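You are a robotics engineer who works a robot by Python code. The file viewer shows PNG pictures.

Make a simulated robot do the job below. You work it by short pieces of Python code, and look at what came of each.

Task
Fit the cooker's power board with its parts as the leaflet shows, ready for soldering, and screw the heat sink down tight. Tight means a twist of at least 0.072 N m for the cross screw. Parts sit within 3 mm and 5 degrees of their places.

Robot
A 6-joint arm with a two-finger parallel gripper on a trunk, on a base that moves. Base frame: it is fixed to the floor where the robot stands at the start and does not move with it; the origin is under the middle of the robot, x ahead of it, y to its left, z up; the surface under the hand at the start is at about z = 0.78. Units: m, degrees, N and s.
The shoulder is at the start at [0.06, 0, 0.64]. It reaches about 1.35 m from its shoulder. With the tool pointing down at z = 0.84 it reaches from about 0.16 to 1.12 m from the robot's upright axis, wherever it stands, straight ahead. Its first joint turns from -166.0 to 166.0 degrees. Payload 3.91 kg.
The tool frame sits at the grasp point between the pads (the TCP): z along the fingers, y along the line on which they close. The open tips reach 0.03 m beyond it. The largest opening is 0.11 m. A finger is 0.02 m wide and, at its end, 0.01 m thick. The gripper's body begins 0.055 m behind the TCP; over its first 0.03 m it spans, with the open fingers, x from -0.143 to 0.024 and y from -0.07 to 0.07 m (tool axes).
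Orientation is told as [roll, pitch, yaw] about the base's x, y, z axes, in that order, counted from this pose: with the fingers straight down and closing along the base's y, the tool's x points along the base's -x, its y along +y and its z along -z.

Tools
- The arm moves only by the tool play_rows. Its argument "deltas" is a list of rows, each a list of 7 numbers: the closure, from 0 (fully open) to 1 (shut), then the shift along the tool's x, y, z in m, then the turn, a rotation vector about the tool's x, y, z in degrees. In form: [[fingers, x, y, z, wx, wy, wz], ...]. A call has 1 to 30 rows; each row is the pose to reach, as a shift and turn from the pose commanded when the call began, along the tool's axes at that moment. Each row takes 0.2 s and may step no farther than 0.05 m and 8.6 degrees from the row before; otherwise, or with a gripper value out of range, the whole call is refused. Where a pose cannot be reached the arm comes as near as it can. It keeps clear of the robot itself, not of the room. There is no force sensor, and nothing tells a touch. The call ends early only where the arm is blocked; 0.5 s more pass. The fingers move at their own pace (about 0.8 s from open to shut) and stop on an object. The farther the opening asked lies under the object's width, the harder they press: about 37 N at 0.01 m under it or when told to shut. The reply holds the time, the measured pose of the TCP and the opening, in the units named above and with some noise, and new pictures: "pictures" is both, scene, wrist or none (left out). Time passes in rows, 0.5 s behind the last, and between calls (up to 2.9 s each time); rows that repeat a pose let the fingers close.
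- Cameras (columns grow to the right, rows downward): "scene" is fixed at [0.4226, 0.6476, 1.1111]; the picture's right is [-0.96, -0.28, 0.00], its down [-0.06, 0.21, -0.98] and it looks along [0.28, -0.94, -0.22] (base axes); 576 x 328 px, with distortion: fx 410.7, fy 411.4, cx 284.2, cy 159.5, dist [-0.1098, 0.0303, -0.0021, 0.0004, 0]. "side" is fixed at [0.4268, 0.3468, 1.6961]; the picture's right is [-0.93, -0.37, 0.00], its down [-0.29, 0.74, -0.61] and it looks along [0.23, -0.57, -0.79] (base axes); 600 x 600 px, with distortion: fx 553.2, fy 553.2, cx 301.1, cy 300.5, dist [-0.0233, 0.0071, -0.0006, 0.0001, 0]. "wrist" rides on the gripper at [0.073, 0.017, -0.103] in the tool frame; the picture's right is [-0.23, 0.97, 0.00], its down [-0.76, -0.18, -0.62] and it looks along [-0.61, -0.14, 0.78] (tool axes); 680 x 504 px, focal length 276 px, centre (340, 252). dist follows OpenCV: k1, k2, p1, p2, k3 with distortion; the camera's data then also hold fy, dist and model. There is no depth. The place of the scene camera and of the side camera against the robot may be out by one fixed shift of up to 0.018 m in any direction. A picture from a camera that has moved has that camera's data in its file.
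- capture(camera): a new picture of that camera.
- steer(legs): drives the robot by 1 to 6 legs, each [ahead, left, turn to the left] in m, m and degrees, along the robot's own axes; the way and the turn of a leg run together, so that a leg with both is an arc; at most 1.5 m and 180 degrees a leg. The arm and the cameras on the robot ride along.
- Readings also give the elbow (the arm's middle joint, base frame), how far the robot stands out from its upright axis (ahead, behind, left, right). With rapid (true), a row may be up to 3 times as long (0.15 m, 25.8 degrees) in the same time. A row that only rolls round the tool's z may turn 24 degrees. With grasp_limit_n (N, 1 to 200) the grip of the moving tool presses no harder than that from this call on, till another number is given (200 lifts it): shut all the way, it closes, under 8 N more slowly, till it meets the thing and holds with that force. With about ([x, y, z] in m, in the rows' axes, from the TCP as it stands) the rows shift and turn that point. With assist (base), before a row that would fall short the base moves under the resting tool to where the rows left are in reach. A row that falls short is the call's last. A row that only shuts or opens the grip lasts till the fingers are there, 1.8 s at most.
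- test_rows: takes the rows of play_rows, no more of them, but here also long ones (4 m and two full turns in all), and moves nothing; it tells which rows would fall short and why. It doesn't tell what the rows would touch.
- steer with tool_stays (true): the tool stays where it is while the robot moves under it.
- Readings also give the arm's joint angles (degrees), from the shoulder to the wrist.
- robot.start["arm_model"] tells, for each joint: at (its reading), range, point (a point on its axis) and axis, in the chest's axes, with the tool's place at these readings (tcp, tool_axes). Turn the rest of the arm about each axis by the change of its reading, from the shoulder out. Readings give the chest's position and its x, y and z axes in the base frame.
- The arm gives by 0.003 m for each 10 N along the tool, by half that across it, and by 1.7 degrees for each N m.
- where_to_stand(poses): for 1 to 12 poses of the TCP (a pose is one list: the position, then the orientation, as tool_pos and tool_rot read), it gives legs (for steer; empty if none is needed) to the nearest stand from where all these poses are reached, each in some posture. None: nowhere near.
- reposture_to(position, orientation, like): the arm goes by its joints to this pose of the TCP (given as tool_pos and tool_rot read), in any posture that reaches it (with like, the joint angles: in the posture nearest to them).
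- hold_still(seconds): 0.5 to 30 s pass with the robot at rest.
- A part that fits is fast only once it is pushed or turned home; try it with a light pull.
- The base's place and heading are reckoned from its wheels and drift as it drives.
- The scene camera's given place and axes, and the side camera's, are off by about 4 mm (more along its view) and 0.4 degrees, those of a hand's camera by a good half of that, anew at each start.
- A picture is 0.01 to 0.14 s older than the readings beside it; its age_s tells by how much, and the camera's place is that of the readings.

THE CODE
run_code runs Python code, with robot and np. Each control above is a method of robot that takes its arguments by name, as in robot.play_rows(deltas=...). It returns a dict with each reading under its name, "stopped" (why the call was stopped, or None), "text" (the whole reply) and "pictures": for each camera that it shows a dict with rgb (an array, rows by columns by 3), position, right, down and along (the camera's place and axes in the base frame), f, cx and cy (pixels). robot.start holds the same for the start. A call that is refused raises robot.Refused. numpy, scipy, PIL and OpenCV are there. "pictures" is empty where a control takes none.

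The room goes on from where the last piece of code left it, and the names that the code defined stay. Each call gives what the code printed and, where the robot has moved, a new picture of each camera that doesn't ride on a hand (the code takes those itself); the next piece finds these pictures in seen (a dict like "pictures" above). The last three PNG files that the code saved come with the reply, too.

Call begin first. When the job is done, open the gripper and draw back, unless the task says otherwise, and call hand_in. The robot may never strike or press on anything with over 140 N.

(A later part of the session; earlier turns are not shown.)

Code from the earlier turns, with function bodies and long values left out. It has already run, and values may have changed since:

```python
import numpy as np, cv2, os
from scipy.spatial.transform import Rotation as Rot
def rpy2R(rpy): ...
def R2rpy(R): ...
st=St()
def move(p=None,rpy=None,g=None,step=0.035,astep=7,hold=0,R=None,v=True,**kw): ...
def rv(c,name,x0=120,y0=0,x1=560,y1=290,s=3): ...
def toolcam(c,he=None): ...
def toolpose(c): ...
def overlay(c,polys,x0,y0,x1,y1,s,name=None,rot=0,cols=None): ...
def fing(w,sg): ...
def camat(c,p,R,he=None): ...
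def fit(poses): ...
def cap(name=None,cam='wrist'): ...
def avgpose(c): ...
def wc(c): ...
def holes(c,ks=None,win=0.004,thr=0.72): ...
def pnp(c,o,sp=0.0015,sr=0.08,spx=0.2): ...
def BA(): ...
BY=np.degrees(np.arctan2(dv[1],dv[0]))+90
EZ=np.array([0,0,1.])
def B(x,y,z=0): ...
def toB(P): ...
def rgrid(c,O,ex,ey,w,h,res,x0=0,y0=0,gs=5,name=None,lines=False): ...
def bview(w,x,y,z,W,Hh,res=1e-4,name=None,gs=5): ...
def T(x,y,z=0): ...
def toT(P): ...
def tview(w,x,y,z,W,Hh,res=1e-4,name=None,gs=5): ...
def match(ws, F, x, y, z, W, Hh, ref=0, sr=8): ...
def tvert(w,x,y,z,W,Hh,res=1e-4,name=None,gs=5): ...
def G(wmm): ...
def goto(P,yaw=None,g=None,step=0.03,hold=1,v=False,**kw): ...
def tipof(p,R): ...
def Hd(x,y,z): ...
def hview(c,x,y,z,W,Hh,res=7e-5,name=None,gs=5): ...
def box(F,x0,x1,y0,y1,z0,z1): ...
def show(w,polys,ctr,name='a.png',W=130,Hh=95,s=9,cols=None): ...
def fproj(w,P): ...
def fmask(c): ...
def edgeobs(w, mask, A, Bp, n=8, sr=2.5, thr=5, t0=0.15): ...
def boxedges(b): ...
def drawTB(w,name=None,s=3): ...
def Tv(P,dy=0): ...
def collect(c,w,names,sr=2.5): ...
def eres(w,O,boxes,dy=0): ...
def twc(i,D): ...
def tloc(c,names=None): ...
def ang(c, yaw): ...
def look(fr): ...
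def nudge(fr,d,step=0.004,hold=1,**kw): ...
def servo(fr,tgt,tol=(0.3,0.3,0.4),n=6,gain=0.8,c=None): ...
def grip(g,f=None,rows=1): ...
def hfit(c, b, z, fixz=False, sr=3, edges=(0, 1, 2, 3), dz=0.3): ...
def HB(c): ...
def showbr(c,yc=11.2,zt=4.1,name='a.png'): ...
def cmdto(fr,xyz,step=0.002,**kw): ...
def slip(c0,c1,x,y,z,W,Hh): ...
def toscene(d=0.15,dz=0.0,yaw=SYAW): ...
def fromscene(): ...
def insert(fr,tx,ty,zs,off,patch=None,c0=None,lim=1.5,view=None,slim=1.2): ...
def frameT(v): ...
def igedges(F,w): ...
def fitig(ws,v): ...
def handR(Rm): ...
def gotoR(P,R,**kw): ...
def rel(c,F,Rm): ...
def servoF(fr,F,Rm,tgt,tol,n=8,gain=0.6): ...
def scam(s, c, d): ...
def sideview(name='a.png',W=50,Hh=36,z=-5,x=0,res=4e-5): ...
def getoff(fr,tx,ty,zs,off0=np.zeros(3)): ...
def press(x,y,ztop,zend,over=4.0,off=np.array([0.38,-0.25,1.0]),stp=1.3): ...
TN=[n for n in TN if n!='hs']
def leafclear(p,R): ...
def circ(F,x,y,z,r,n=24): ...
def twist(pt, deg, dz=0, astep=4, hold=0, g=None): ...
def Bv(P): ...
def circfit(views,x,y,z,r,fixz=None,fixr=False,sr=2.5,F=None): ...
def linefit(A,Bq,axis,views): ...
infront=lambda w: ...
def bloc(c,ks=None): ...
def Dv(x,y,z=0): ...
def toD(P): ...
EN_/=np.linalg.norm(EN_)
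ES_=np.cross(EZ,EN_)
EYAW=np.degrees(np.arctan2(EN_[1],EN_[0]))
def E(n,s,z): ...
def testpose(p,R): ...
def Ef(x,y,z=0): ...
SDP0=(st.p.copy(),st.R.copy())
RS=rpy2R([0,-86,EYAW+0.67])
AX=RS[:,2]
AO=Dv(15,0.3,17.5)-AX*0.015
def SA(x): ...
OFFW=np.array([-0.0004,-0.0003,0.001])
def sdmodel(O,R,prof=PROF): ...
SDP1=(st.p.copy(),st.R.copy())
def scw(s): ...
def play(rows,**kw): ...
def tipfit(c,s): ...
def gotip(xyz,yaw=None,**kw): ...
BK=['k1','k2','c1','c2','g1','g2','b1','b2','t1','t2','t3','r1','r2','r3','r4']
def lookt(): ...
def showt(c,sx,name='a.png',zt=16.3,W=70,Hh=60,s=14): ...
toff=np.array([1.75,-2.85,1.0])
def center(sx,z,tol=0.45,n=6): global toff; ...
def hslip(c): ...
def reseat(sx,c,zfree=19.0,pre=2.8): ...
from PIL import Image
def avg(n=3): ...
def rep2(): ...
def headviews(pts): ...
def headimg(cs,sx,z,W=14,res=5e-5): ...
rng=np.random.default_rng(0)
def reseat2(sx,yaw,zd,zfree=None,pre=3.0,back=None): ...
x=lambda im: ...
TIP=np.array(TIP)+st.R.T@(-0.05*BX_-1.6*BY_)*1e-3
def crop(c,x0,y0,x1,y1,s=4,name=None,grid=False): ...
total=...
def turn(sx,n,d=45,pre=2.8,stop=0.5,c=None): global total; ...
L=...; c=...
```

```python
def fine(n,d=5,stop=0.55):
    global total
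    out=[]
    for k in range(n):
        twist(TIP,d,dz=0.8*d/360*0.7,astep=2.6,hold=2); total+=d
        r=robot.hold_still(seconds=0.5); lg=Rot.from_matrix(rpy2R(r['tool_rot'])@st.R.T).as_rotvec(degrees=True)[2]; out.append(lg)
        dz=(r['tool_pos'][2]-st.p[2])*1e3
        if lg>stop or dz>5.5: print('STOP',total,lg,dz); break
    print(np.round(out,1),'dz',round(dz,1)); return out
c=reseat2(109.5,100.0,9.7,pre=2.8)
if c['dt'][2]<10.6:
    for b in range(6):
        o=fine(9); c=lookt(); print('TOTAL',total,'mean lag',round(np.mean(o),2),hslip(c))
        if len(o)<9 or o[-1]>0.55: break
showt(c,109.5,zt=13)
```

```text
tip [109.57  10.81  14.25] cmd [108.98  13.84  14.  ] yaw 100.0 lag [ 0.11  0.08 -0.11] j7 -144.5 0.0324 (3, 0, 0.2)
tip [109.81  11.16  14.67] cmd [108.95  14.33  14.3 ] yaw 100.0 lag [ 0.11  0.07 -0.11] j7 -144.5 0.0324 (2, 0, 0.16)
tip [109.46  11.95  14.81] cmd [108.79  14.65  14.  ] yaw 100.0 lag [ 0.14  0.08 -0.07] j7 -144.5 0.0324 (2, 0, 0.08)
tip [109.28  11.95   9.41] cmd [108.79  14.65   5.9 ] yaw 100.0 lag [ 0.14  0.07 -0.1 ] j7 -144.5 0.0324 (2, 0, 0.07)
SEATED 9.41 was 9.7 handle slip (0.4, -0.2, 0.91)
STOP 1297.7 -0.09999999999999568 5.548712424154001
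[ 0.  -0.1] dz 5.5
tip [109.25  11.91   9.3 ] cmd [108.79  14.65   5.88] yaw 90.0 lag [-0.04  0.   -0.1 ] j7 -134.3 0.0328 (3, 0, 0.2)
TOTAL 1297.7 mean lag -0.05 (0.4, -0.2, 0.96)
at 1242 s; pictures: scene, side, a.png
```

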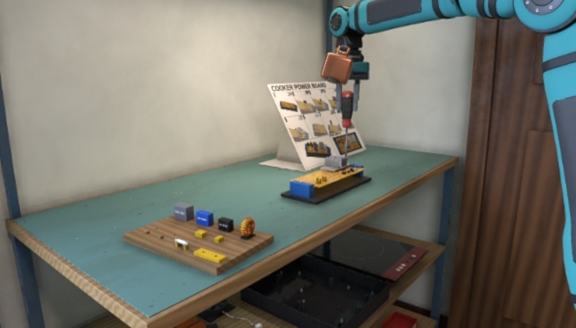

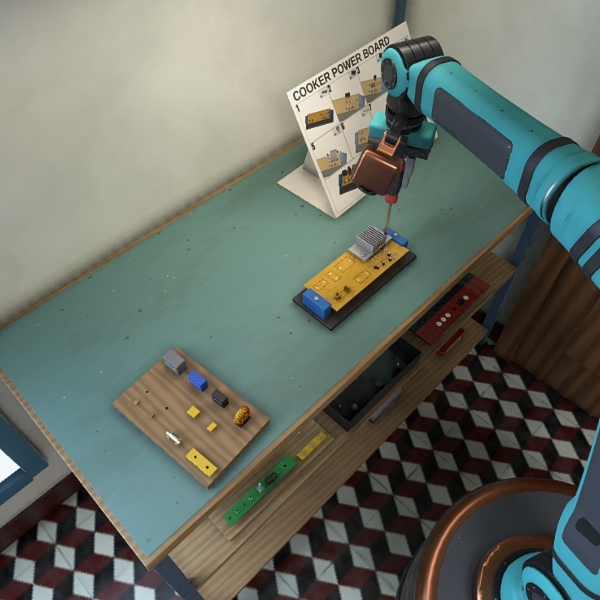

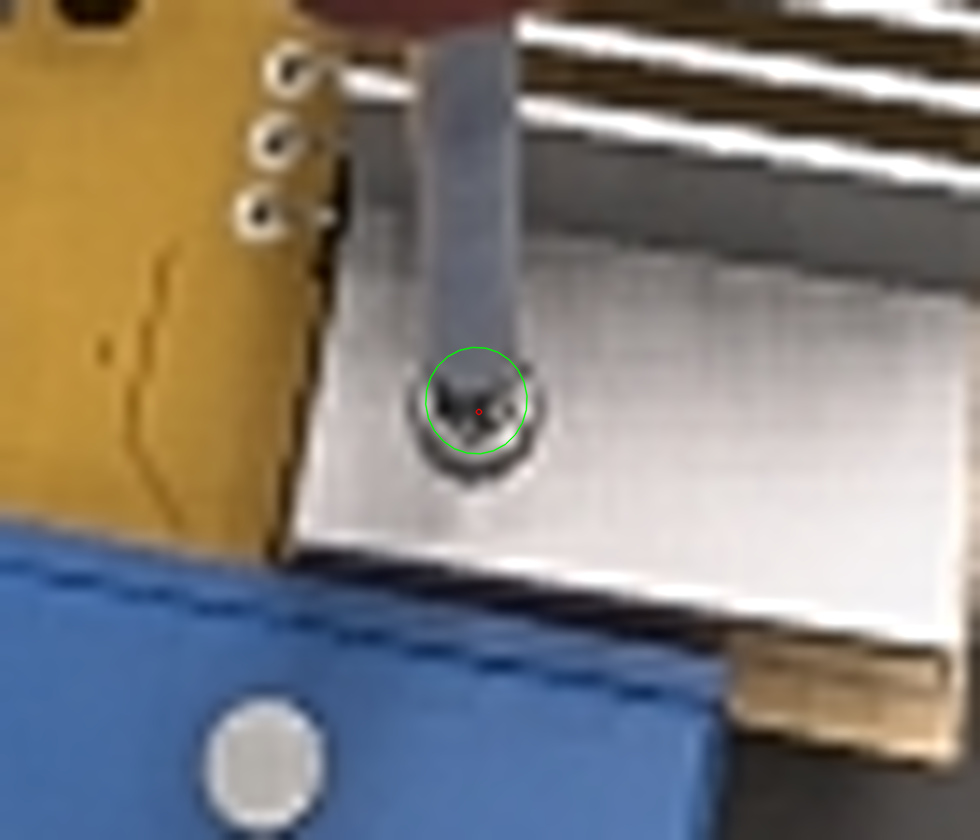

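```python
def fine(n,d=5,stop=0.55):
    global total
    out=[]
    for k in range(n):
        twist(TIP,d,dz=0.8*d/360*0.7,astep=2.6,hold=2); total+=d
        r=robot.hold_still(seconds=0.5); lg=Rot.from_matrix(rpy2R(r['tool_rot'])@st.R.T).as_rotvec(degrees=True)[2]; out.append(lg)
        dz=(r['tool_pos'][2]-st.p[2])*1e3
        if lg>stop or dz>7.5: print('STOP',total,lg,dz); break
    print(np.round(out,1),'dz',round(dz,1)); return out
for b,n in enumerate([7,9,9,9,9,9]):
    o=fine(n); c=lookt(); print('TOTAL',total,'mean lag',round(np.mean(o),2),hslip(c))
    if len(o)<n or o[-1]>0.55: break
showt(c,109.5,zt=13)
```

```text
[-0.1 -0.1  0.1 -0.2  0.  -0.3 -0.3] dz 6.1
tip [109.37  12.18   9.27] cmd [108.79  14.65   5.83] yaw 55.0 lag [-0.2  -0.03 -0.16] j7 -99.2 0.0328 (8, 0, 0.27)
TOTAL 1332.7 mean lag -0.13 (0.4, -0.2, 0.97)
[-0.1 -0.2 -0.3 -0.2 -0.1  0.1 -0.2  0.   0.1] dz 4.9
tip [109.66  12.     9.19] cmd [108.79  14.65   5.76] yaw 10.0 lag [-0.22  0.18  0.02] j7 -54.2 0.0328 (9, 0, 0.23)
TOTAL 1377.7 mean lag -0.1 (0.8, -0.4, 0.79)
[-0.3  0.  -0.2 -0.1  0.   0.1 -0.3  0.   0. ] dz 4.4
tip [109.79  11.81   8.89] cmd [108.79  14.65   5.69] yaw -35.0 lag [-0.33  0.27 -0.01] j7 -9.0 0.0328 (13, 0, 0.18)
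TOTAL 1422.7 mean lag -0.09 (0.8, -0.4, 0.74)
[ 0.1  0.  -0.  -0.1  0.1 -0.  -0.1 -0.2 -0.1] dz 4.3
tip [109.62  11.73   8.75] cmd [108.79  14.65   5.62] yaw -80.0 lag [-0.08  0.16 -0.07] j7 35.9 0.0328 (7, 0, 0.29)
TOTAL 1467.7 mean lag -0.03 (1.0, -0.4, 0.75)
[ 0.1  0.1 -0.1 -0.1 -0.3 -0.  -0.2 -0.1 -0. ] dz 5.6
tip [109.3   11.69   9.5 ] cmd [108.79  14.65   5.55] yaw -125.0 lag [0.02 0.11 0.02] j7 80.7 0.0328 (6, 0, 0.16)
TOTAL 1512.7 mean lag -0.07 (0.8, -0.4, 0.87)
[-0.   0.  -0.1  0.1  0.2  0.3 -0.   0.2  0.1] dz 5.6
tip [109.45  11.93   9.87] cmd [108.79  14.65   5.48] yaw -170.0 lag [0.03 0.15 0.11] j7 125.6 0.0328 (8, 0, 0.24)
TOTAL 1557.7 mean lag 0.09 (0.6, -0.2, 0.93)
at 1319 s; pictures: scene, side, a.png
```

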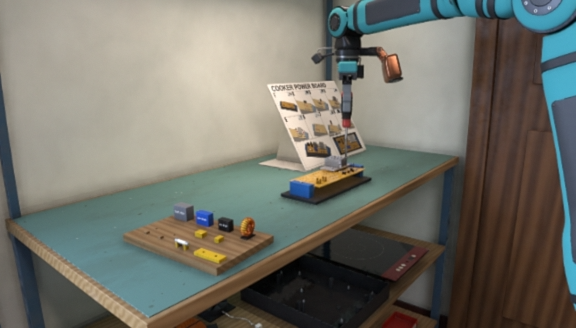

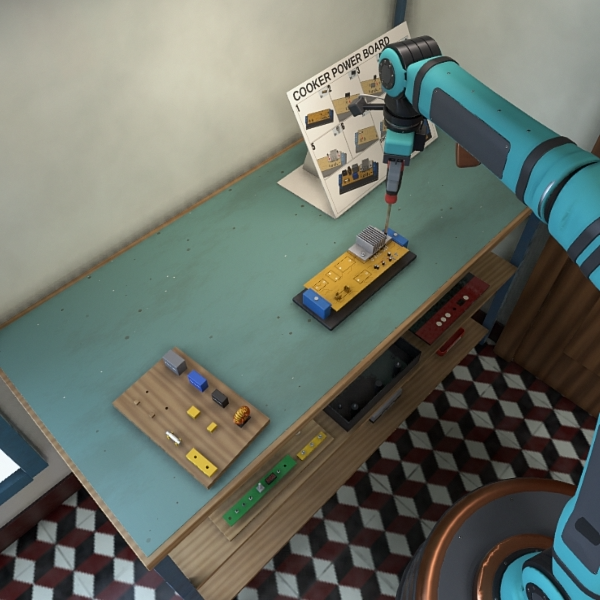

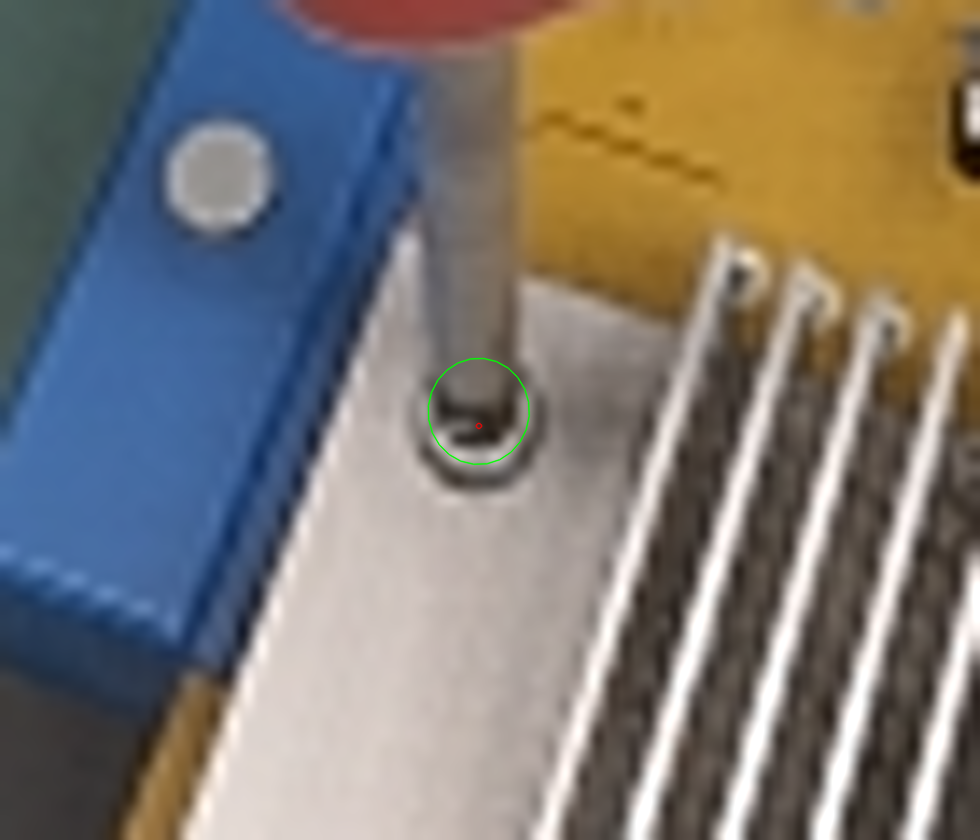

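```python
c=reseat2(109.5,102.0,9.2,pre=2.8); total-=2
if c['dt'][2]<10.2:
    for b in range(8):
        o=fine(10,d=3,stop=0.6); c=lookt(); print('TOTAL',total,'mean lag',round(np.mean(o),2),hslip(c))
        if len(o)<10 or o[-1]>0.6: break
showt(c,109.5,zt=13)
```

```text
tip [109.31  12.54  14.54] cmd [108.79  14.65  13.5 ] yaw 102.0 lag [ 0.09  0.05 -0.06] j7 -146.5 0.0328 (1, 0, 0.12)
tip [109.23  12.58  14.62] cmd [108.89  14.29  13.8 ] yaw 102.0 lag [ 0.09  0.04 -0.06] j7 -146.5 0.0328 (2, 0, 0.46)
tip [109.65  12.26  14.62] cmd [109.02  13.9   13.5 ] yaw 102.0 lag [ 0.09  0.05 -0.06] j7 -146.5 0.0328 (2, 0, 0.23)
tip [109.27  11.88   8.78] cmd [109.02  13.9    5.4 ] yaw 102.0 lag [-0.01 -0.04 -0.04] j7 -146.5 0.0328 (2, 0, 0.14)
SEATED 8.78 was 9.2 handle slip (0.6, -0.4, 0.89)
[ 0.2 -0.  -0.  -0.  -0.   0.4  0.3  0.1  0.2  0.3] dz 5.5
tip [109.39  12.02   9.11] cmd [109.02  13.9    5.35] yaw 72.0 lag [-0.03 -0.11  0.14] j7 -116.7 0.0328 (6, 0, 0.18)
TOTAL 1585.7 mean lag 0.15 (0.6, -0.2, 0.96)
[ 0.2  0.2 -0.   0.1  0.2  0.2  0.3  0.3  0.2  0.1] dz 5.0
tip [109.6   11.87   8.98] cmd [109.02  13.9    5.31] yaw 42.0 lag [ 0.05 -0.14 -0.04] j7 -86.6 0.0328 (6, 0, 0.29)
TOTAL 1615.7 mean lag 0.18 (0.6, -0.2, 0.97)
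[ 0.3 -0.   0.4  0.4  0.3  0.3  0.2  0.2  0.4  0.3] dz 4.4
tip [109.79  11.61   9.1 ] cmd [109.02  13.9    5.26] yaw 12.0 lag [-0.05 -0.4   0.12] j7 -56.7 0.0328 (9, 0, 0.25)
TOTAL 1645.7 mean lag 0.28 (0.8, -0.4, 0.79)
STOP 1669.7 1.2998238170363756 3.9104902019291288
[0.3 0.3 0.4 0.2 0.1 0.3 0.2 1.3] dz 3.9
tip [109.62  10.65   8.82] cmd [109.02  13.9    5.22] yaw -12.0 lag [-0.05 -0.12  1.16] j7 -33.8 0.0328 (8, 0, 0.54)
TOTAL 1669.7 mean lag 0.39 (1.2, -0.8, 0.72)
at 1389 s; pictures: scene, side, a.png
```

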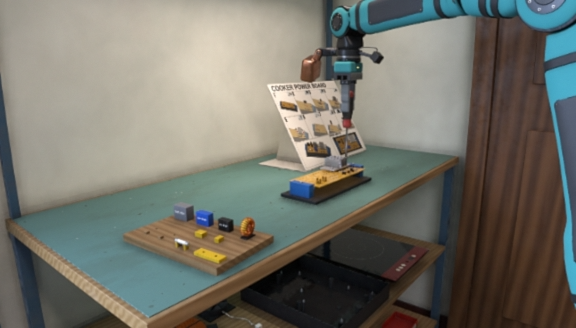

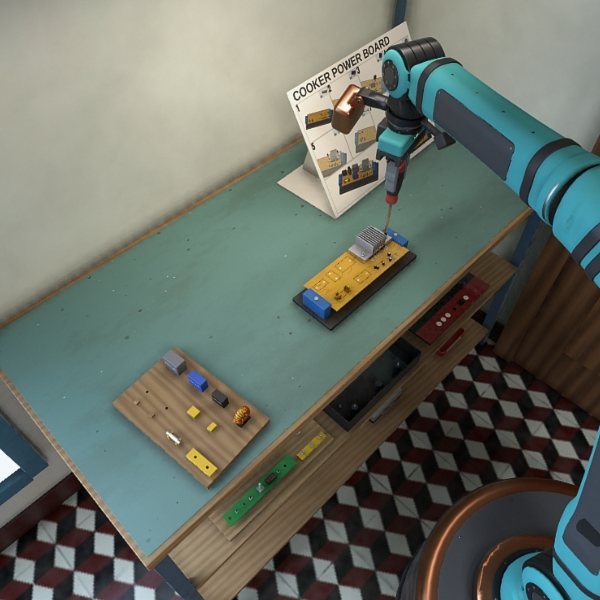

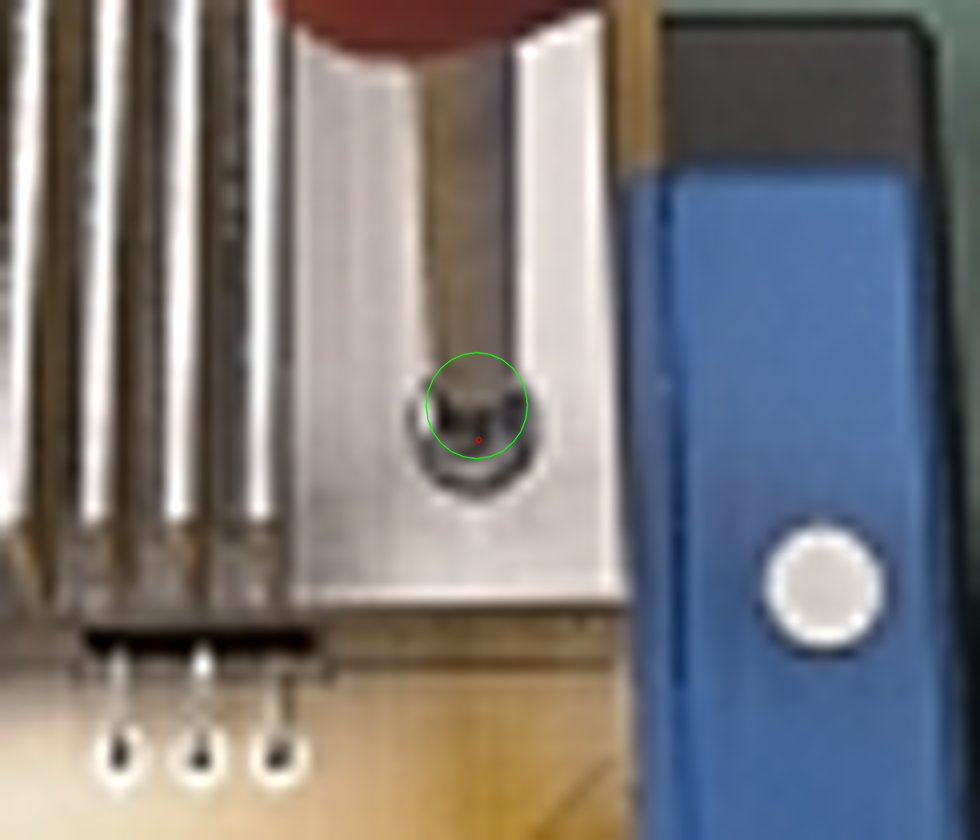

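```python
twist(TIP,-2,astep=1,hold=2)
gotip(np.array([109.5,11.8,12])-toff,step=0.001); c=lookt()
gotip(np.array([109.5,11.8,20])-toff,step=0.002); c=lookt(); print(hslip(c))
gotip(np.array([109.5,11.8,48])-toff,step=0.004)
cs=headviews([[70+rng.uniform(-6,6),45+rng.uniform(-5,5),46+rng.uniform(0,2)] for i in range(5)])
A=np.mean(headimg(cs,37.6,13),0); Bm=np.mean(headimg(cs,109.5,13),0)
Image.fromarray(np.hstack([A,Bm]).astype(np.uint8)).resize((1120,560),Image.BICUBIC).save('a.png')
for c in cs: print(np.round(toB(c['p'])-toB(avgpose(c)[0]),2),c['q'])
print(SDP1, R2rpy(RS), SDP0, OFFW, AO, AX, EYAW, TIP)
print('cmd',st.p,'meas',c['tp'])
```

```text
tip [109.94  11.02   9.56] cmd [109.02  13.9   11.  ] yaw -10.0 lag [-0.03 -0.16  0.  ] j7 -34.6 0.0328 (8, 0, 0.2)
tip [109.98  11.15  19.36] cmd [109.02  13.9   19.  ] yaw -10.0 lag [ 0.   -0.02 -0.1 ] j7 -34.3 0.0328 (8, 0, 0.26)
(1.0, -0.6, 0.72)
[-0.17 -0.68 -0.46] (11, 0, 0.19)
[-0.38 -0.1  -0.34] (14, 0, 0.27)
[-0.05 -0.37  0.09] (10, 0, 0.26)
[ 0.05 -1.12 -0.5 ] (12, 0, 0.18)
[-0.1  -0.21 -0.33] (12, 0, 0.19)
(array([ 0.3982, -0.5983,  0.795 ]), array([[-0.0643,  0.3891,  0.919 ],
       [ 0.0271,  0.9212, -0.3881],
       [-0.9976, -0.    , -0.0698]])) [  0.     -86.     -22.8971] (array([ 0.776 , -0.2335,  0.8135]), array([[-0.8695,  0.4939,  0.    ],
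       [ 0.4939,  0.8695,  0.    ],
       [ 0.    , -0.    , -1.    ]])) [-0.0004 -0.0003  0.001 ] [ 0.3739 -0.5885  0.7975] [ 0.919  -0.3881 -0.0698] -23.567071218429785 [-0.0011 -0.0007  0.179 ]
cmd [ 0.6143 -0.4704  1.0444] meas [ 0.6107 -0.4695  1.0468]
at 1402 s; pictures: scene, side, a.png
```

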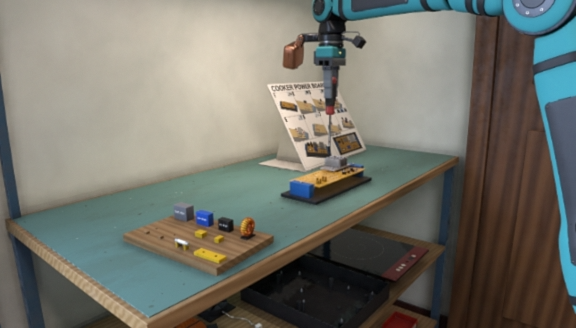

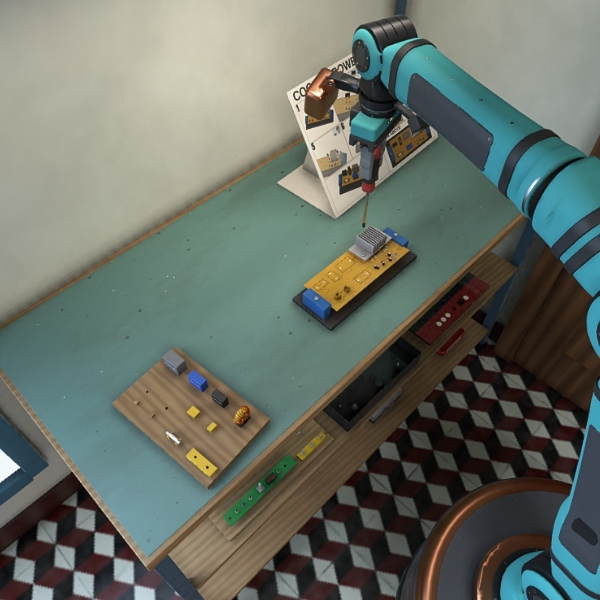

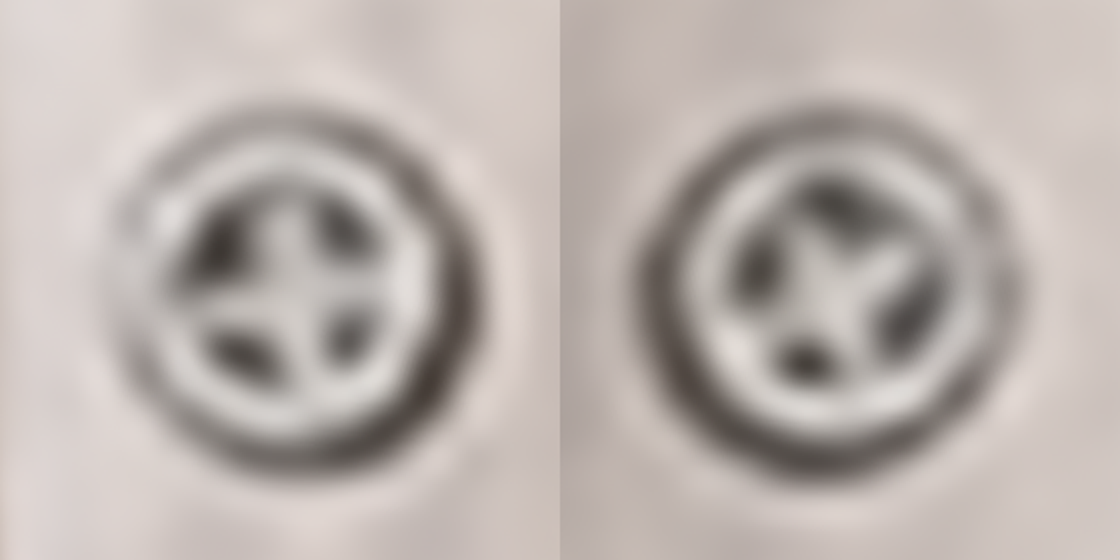

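```python
move(st.p+EZ*0.07,step=0.02,v=False)
move(E(0.60,-0.25,1.12),[0,0,EYAW])
move(E(0.55,-0.36,1.10),R=RS,step=.02,astep=4)
move(SDP1[0]+EZ*0.168-0.006*EN_,R=SDP1[1],step=0.02,astep=4)
move(SDP1[0]+EZ*0.05,step=0.012,hold=2)
c=cap('b.png'); print(st.p,c['tp'],toolpose(c)[0],R2rpy(st.R),c['tr'],c['j'])
```

```text
t 1405.7 pos [0.4451, -0.4683, 1.1223] rot [0.1, 0.1, -23.9] w 0.0328 err mm [-4.9  0.7  2.3] deg [ 0.13  0.05 -0.33] j [50.8, 1.6, 0.0, 82.9, 0.2, 95.5, -26.8]
t 1410.6 pos [0.3547, -0.5484, 1.1017] rot [-4.0, -85.8, -18.9] w 0.0328 err mm [-5.5  1.5  1.7] deg [-0.2   0.29  0.01] j [77.3, -10.1, 0.0, 116.9, 97.1, 54.7, -108.1]
t 1412.7 pos [0.3867, -0.594, 0.9633] rot [-3.8, -86.0, -19.2] w 0.0328 err mm [-6.   1.9  0.3] deg [-0.25  0.1  -0.09] j [75.1, -0.3, 0.0, 122.5, 108.8, 56.2, -126.9]
t 1415.9 pos [0.3941, -0.5958, 0.845] rot [-3.6, -85.8, -19.3] w 0.0328 err mm [-4.1  2.5 -0. ] deg [-0.17  0.28  0.01] j [74.4, 7.1, 0.0, 128.6, 117.0, 61.0, -141.8]
[ 0.3982 -0.5983  0.845 ] [ 0.3941 -0.5958  0.8451] [ 0.3936 -0.5961  0.8457] [  0.     -86.     -22.8971] [ -3.7 -85.8 -19.3] [74.4, 7.1, 0.0, 128.6, 117.0, 61.0, -141.8]
at 1416 s; pictures: scene, side, b.png
```

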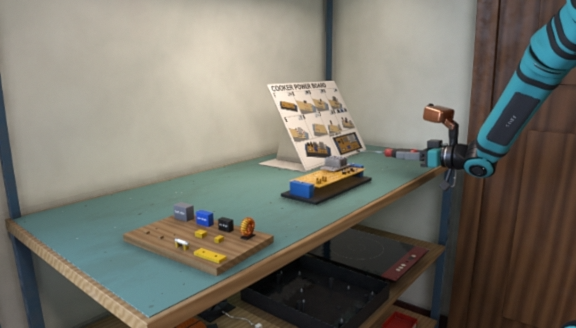

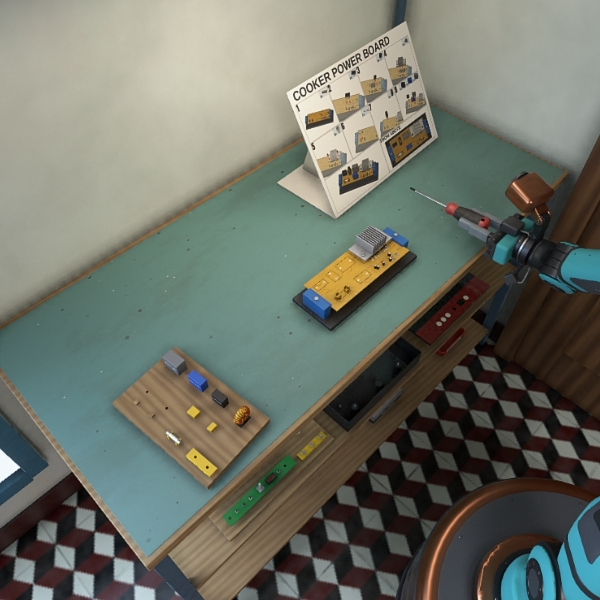

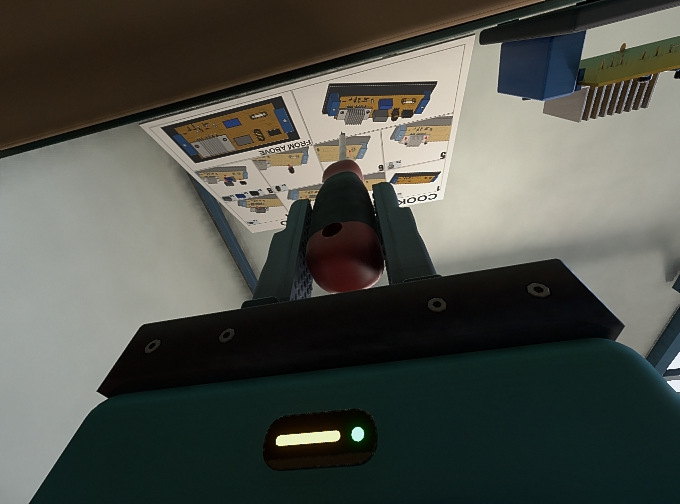

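```python
st.p=(c['tp']+toolpose(c)[0])/2-OFFW
move(SDP1[0]+EZ*0.03,step=0.005,hold=1)
move(SDP1[0]+EZ*0.008,step=0.004,hold=2)
move(SDP1[0]+EZ*0.0005,step=0.0015,hold=2)
c=cap('a.png'); print(hslip(c))
move(g=G(40),hold=2); move(g=G(56),hold=3)
c=cap('b.png')
```

```text
t 1417.7 pos [0.3969, -0.6008, 0.8267] rot [-3.3, -85.8, -19.7] w 0.0328 err mm [-1.3 -2.5  1.7] deg [-0.15  0.27 -0.09] j [74.1, 8.9, 0.0, 128.9, 118.3, 61.8, -143.9]
t 1419.3 pos [0.3978, -0.6005, 0.8061] rot [-3.7, -85.9, -19.2] w 0.0328 err mm [-0.4 -2.2  3.1] deg [-0.21  0.19  0.01] j [74.0, 10.5, 0.0, 129.8, 119.5, 63.0, -146.5]
t 1421.2 pos [0.3972, -0.6009, 0.7981] rot [-3.7, -85.9, -19.2] w 0.0328 err mm [-1.  -2.6  2.6] deg [-0.21  0.19  0.01] j [74.1, 11.2, 0.0, 129.9, 119.8, 63.4, -147.3]
(34.0, 11.4, 0.19)
t 1422.4 pos [0.3967, -0.6011, 0.7983] rot [1.2, -86.0, -24.3] w 0.0398 err mm [-1.5 -2.8  2.8] deg [ 0.08 -0.03 -0.21] j [74.1, 11.3, 0.0, 130.0, 120.0, 63.7, -147.1]
t 1423.6 pos [0.3972, -0.6009, 0.7978] rot [1.7, -86.1, -24.5] w 0.0556 err mm [-1.  -2.6  2.3] deg [ 0.07 -0.14  0.09] j [74.1, 11.3, 0.0, 130.0, 120.0, 63.6, -147.1]
at 1424 s; pictures: scene, side, a.png, b.png
```

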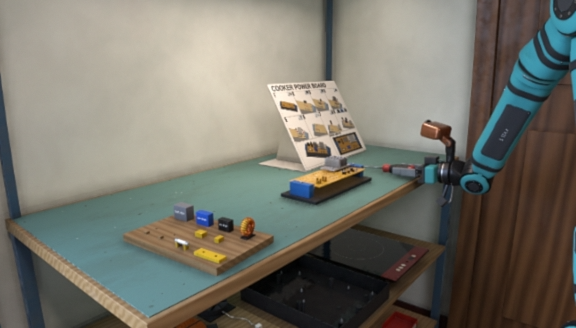

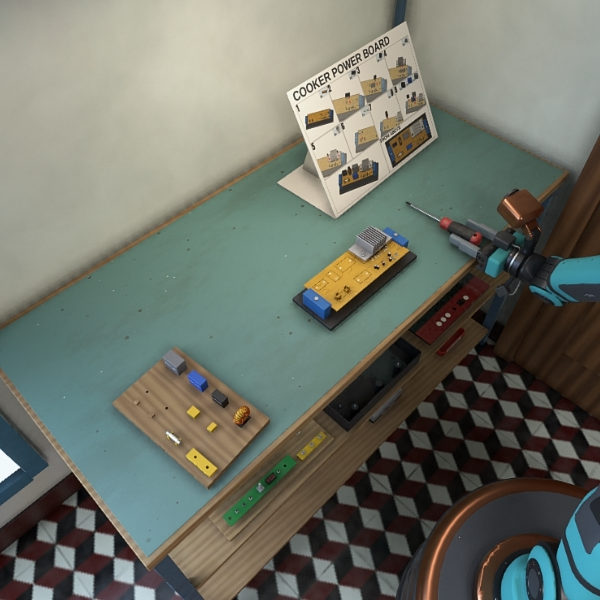

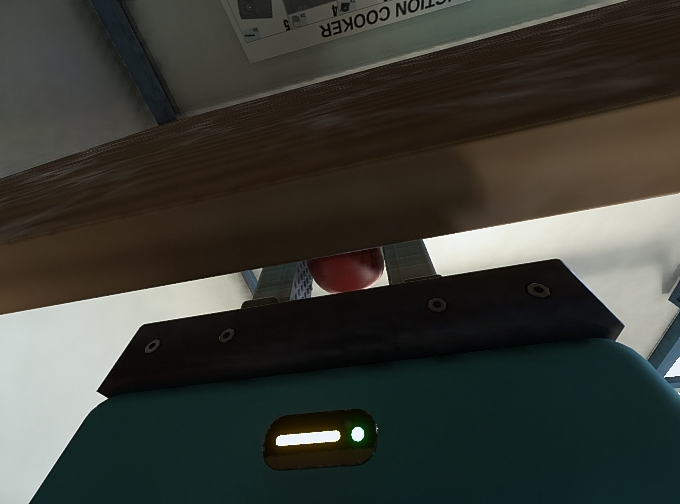

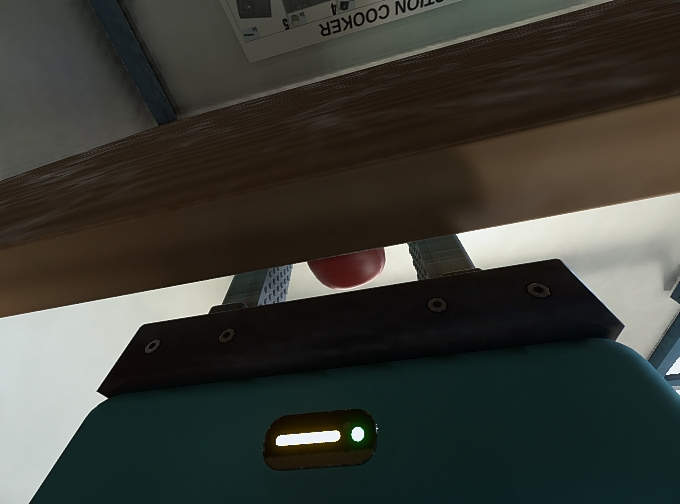

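```python
gotoR(SA(-22)-OFFW,RS,step=0.008)
gotoR(SA(-22)+EZ*.06,RS,step=0.01); gotoR(SA(-10)+EZ*.14,RS,step=0.02)
move(E(0.60,-0.39,0.96),[0,0,EYAW],step=0.02,astep=4)
goto(E(0.628,-0.39,0.87),EYAW,g=G(48),step=0.015,hold=2)
c=cap('b.png'); print(st.p,c['tp'],toolpose(c)[0],c['tr'])
p0=(c['tp']+toolpose(c)[0])/2
rgrid(c,E(0.65,-0.39,0.795),-ES_,EN_,0.10,0.24,3e-4,0,650,10,'a.png');
```

```text
t 1435.0 pos [0.3925, -0.5986, 0.9637] rot [-0.3, 0.2, -23.9] w 0.0556 err mm [-1.5 -1.2  3.7] deg [-0.19  0.3  -0.33] j [60.9, 8.7, 0.0, 91.2, -0.2, 80.0, -37.1]
[ 0.4197 -0.6086  0.9   ] [ 0.4198 -0.6104  0.9028] [ 0.4183 -0.6087  0.9042] [  0.1  -0.1 -23.9]
at 1437 s; pictures: scene, side, b.png, a.png
```

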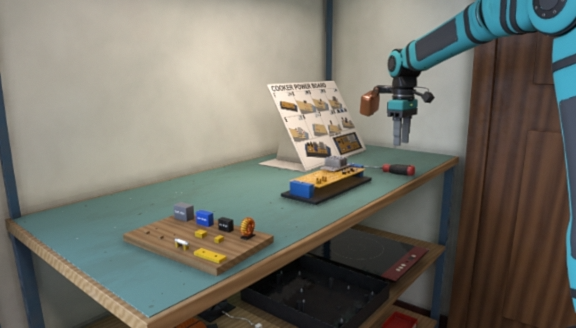

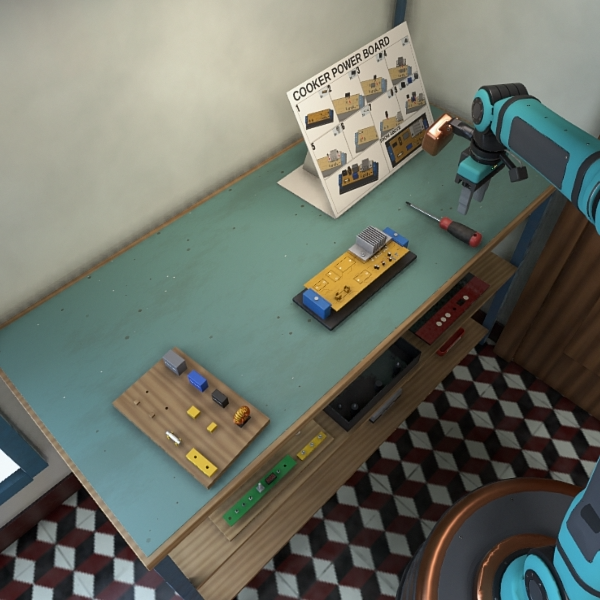

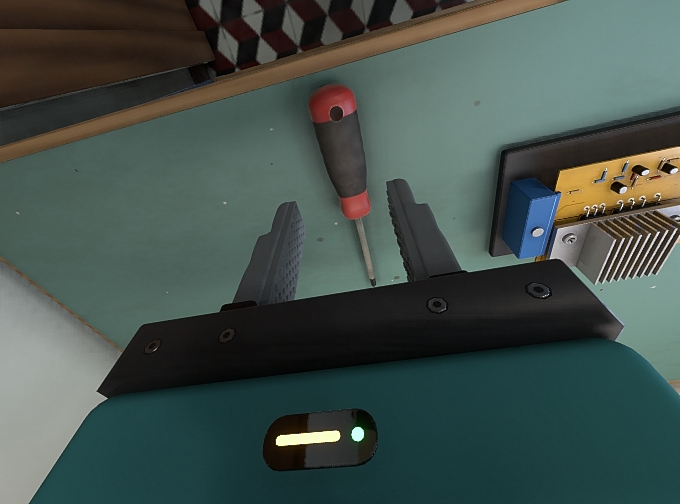

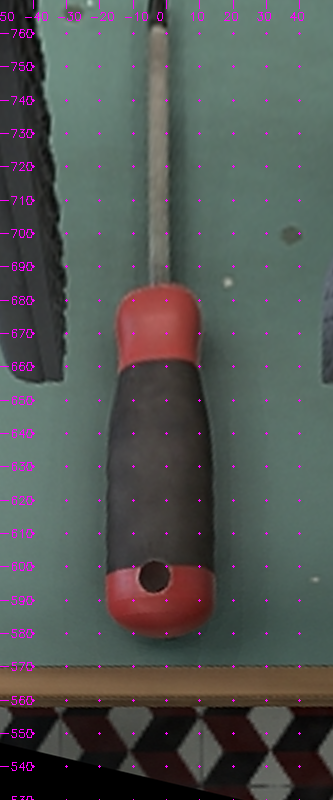

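```python
st.p=p0-np.array([0,0,0.001])
goto(E(0.629,-0.3882,0.82),EYAW,step=0.012); c=cap(); print(st.p,c['tp'],toolpose(c)[0])
goto(E(0.629,-0.3882,0.7838),EYAW,step=0.005,hold=2); c=cap('a.png'); print(st.p,c['tp'],toolpose(c)[0])
r=grip(1.0,30); r=grip(1.0,30)
goto(E(0.629,-0.3882,0.80),EYAW,step=0.004); c=cap('b.png'); print(c['w'])
```

```text
[ 0.4213 -0.6073  0.85  ] [ 0.4208 -0.609   0.8499] [ 0.4214 -0.6084  0.8499]
[ 0.4213 -0.6073  0.8138] [ 0.4207 -0.6076  0.8142] [ 0.4203 -0.6072  0.8128]
width 0.0324
width 0.0324
0.0324
at 1445 s; pictures: scene, side, a.png, b.png
```

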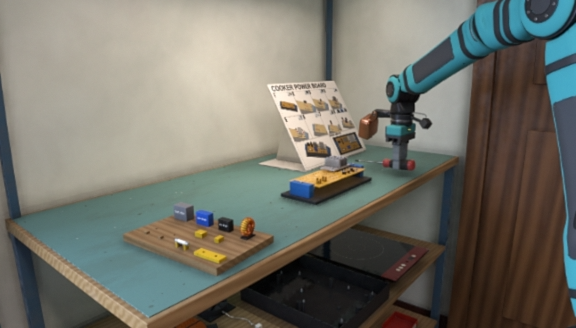

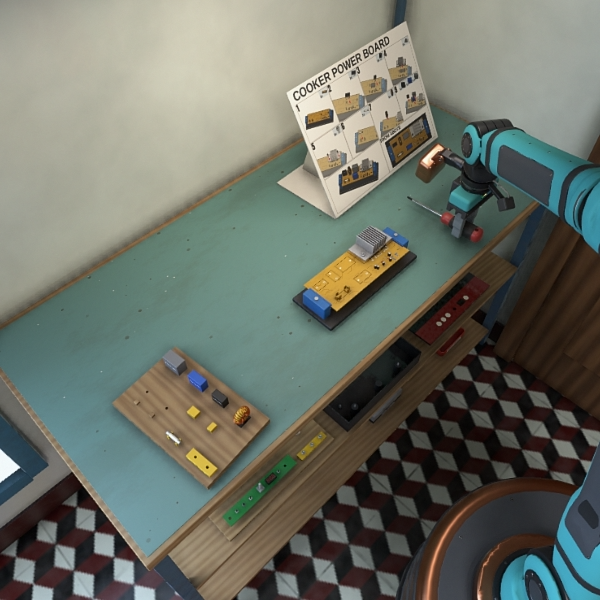

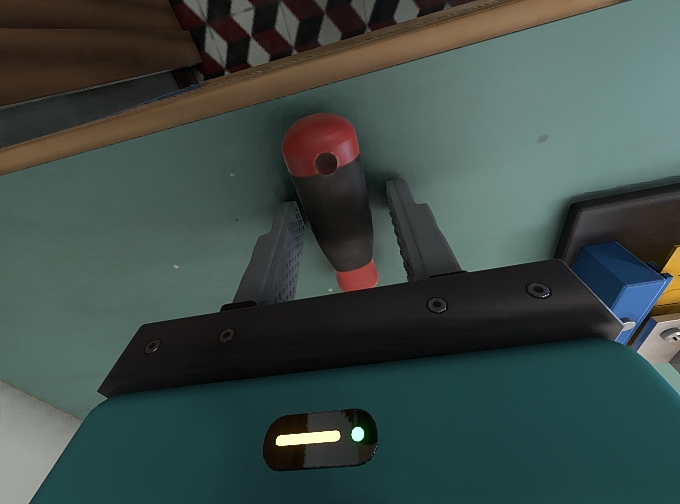

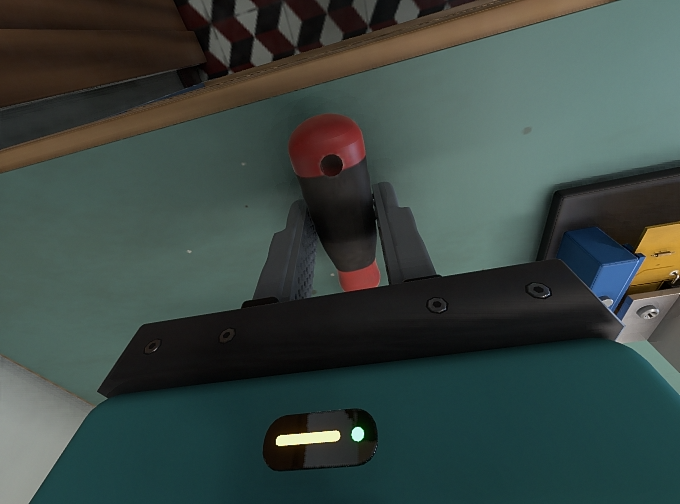

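```python
goto(E(0.629,-0.3882,0.92),EYAW,step=0.02)
goto(E(0.628,-0.15,0.92),EYAW,step=0.03)
move(SDP0[0]+EZ*0.137,R=SDP0[1],step=0.03)
move(SDP0[0]+EZ*0.03,step=0.015,hold=1); c=cap('a.png'); print(st.p,c['tp'],toolpose(c)[0])
dz=(c['tp'][2]+toolpose(c)[0][2])/2-st.p[2]
move(SDP0[0]+EZ*(0.0005-dz),step=0.003,hold=2)
move(g=G(40),hold=2); move(g=G(48),hold=2)
move(SDP0[0]+EZ*0.05,step=0.008); move(SDP0[0]+EZ*0.14,step=0.03,hold=1); c=cap('b.png')
Image.fromarray(robot.start['pictures']['side']['rgb']).save('c.png')
```

```text
t 1451.6 pos [0.7769, -0.2341, 0.9516] rot [0.3, -0.1, -29.8] w 0.0324 err mm [ 0.9 -0.6  1.1] deg [ 0.21 -0.24 -0.2 ] j [18.2, 15.4, 0.0, 83.5, 0.3, 80.7, 11.6]
t 1453.6 pos [0.7767, -0.2352, 0.8427] rot [-0.1, -0.2, -29.8] w 0.0324 err mm [ 0.7 -1.7 -0.8] deg [-0.19 -0.12 -0.2 ] j [18.2, 17.2, 0.0, 92.5, -0.1, 69.9, 11.6]
[ 0.776  -0.2335  0.8435] [ 0.7765 -0.2352  0.8427] [ 0.778  -0.2349  0.8411]
t 1456.5 pos [0.7769, -0.2359, 0.8146] rot [-0.1, -0.2, -29.8] w 0.0324 err mm [ 0.9 -2.4 -1. ] deg [-0.19 -0.12 -0.2 ] j [18.2, 17.9, 0.0, 94.4, -0.1, 67.2, 11.6]
t 1457.5 pos [0.7771, -0.2359, 0.8145] rot [-0.1, -0.1, -29.8] w 0.0408 err mm [ 1.1 -2.4 -1.1] deg [-0.14 -0.04 -0.2 ] j [18.2, 18.0, 0.0, 94.4, -0.1, 67.3, 11.6]
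t 1458.5 pos [0.7767, -0.2361, 0.815] rot [-0.1, -0.1, -29.7] w 0.0485 err mm [ 0.7 -2.6 -0.6] deg [-0.14 -0.04 -0.1 ] j [18.2, 18.0, 0.0, 94.4, 0.0, 67.4, 11.6]
t 1460.2 pos [0.7777, -0.2359, 0.8619] rot [-0.1, -0.1, -29.7] w 0.0485 err mm [ 1.7 -2.4 -1.6] deg [-0.14 -0.04 -0.1 ] j [18.2, 16.8, 0.0, 91.0, 0.0, 72.0, 11.6]
t 1461.4 pos [0.777, -0.2362, 0.9531] rot [0.0, -0.1, -29.7] w 0.0485 err mm [ 1.  -2.7 -0.4] deg [-0.05 -0.09 -0.1 ] j [18.2, 15.5, 0.0, 83.2, 0.0, 81.0, 11.6]
at 1462 s; pictures: scene, side, a.png, b.png, c.png
```

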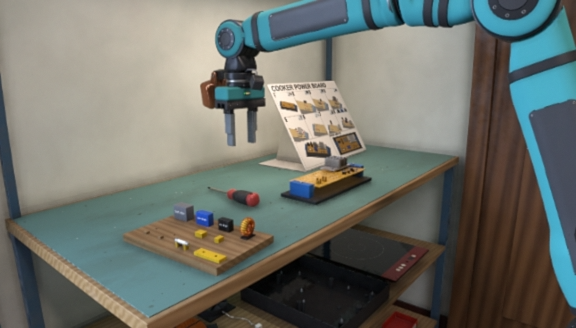

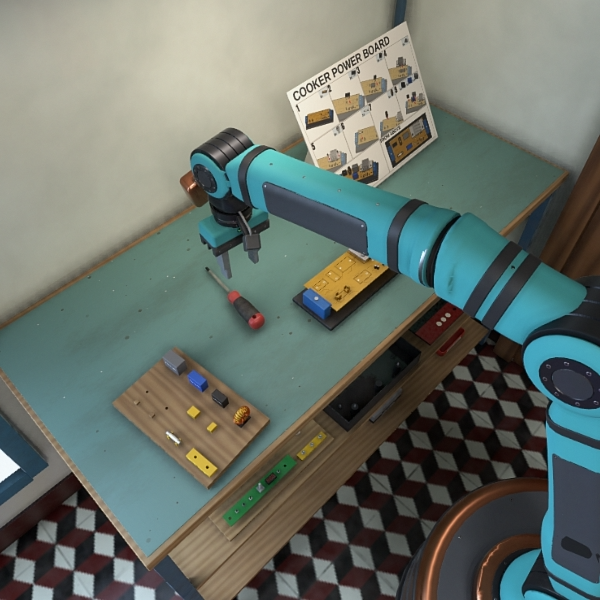

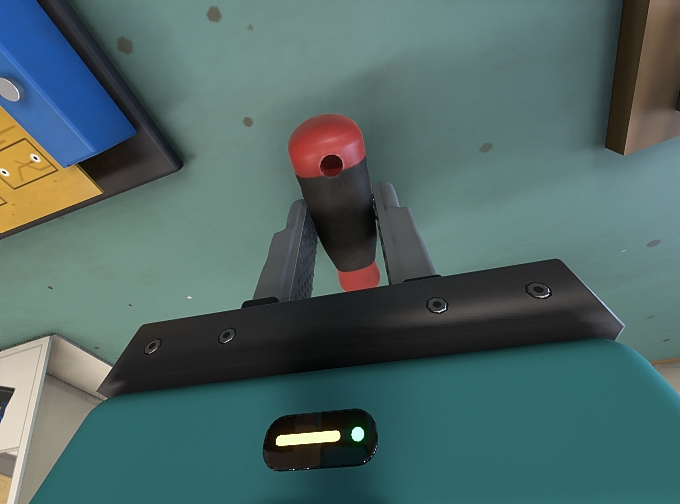

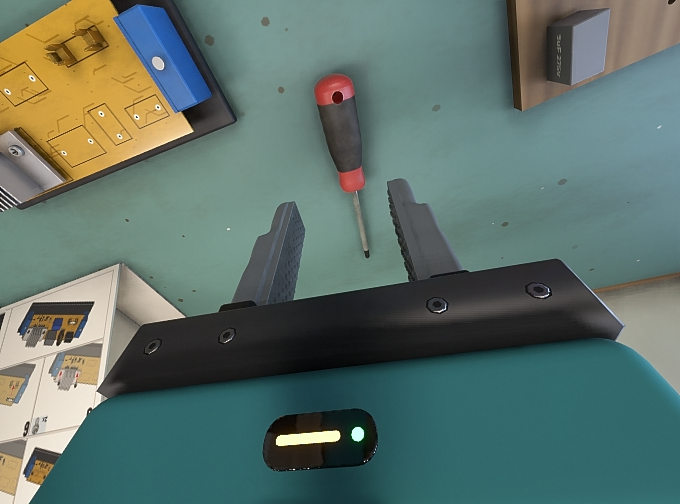

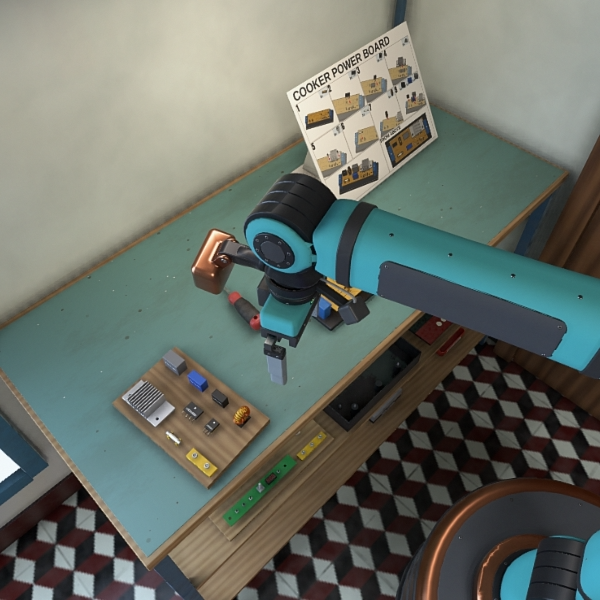

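```python
st.p=(c['tp']+toolpose(c)[0])/2-np.array([0,0,0.001])
print(BK, st.edges, TN)
goto(B(-64,0,60),BY,g=G(70),step=0.03); c=look('B')
goto(B(-64,5,22),BY,step=0.01); c1=look('B'); Image.fromarray(c1['rgb']).resize((1360,1008),Image.LANCZOS).save('a.png')
goto(B(-64,5,50),BY,step=0.02); goto(B(-30,-24,50),BY-90,step=0.02); goto(B(-30,-24,24),step=0.01); c2=look('B'); Image.fromarray(c2['rgb']).resize((1360,1008),Image.LANCZOS).save('b.png')
```

```text
['k1', 'k2', 'c1', 'c2', 'g1', 'g2', 'b1', 'b2', 't1', 't2', 't3', 'r1', 'r2', 'r3', 'r4'] [] ['tray', 'grey', 'blue', 'black', 'yel']
B tip [-65.19  -0.01  59.  ] cmd [-64.  -0.  60.] ang [-0.   -0.13 -0.19] w 0.0707 (7, 0, 0.16)
B tip [-65.09   4.55  22.8 ] cmd [-64.   5.  22.] ang [-0.01 -0.16 -0.17] w 0.0707 (6, 0, 0.11)
B tip [-30.94 -24.56  25.18] cmd [-30. -24.  24.] ang [-0.05  0.01  0.13] w 0.0707 (7, 0, 0.35)
at 1472 s; pictures: scene, side, a.png, b.png
```

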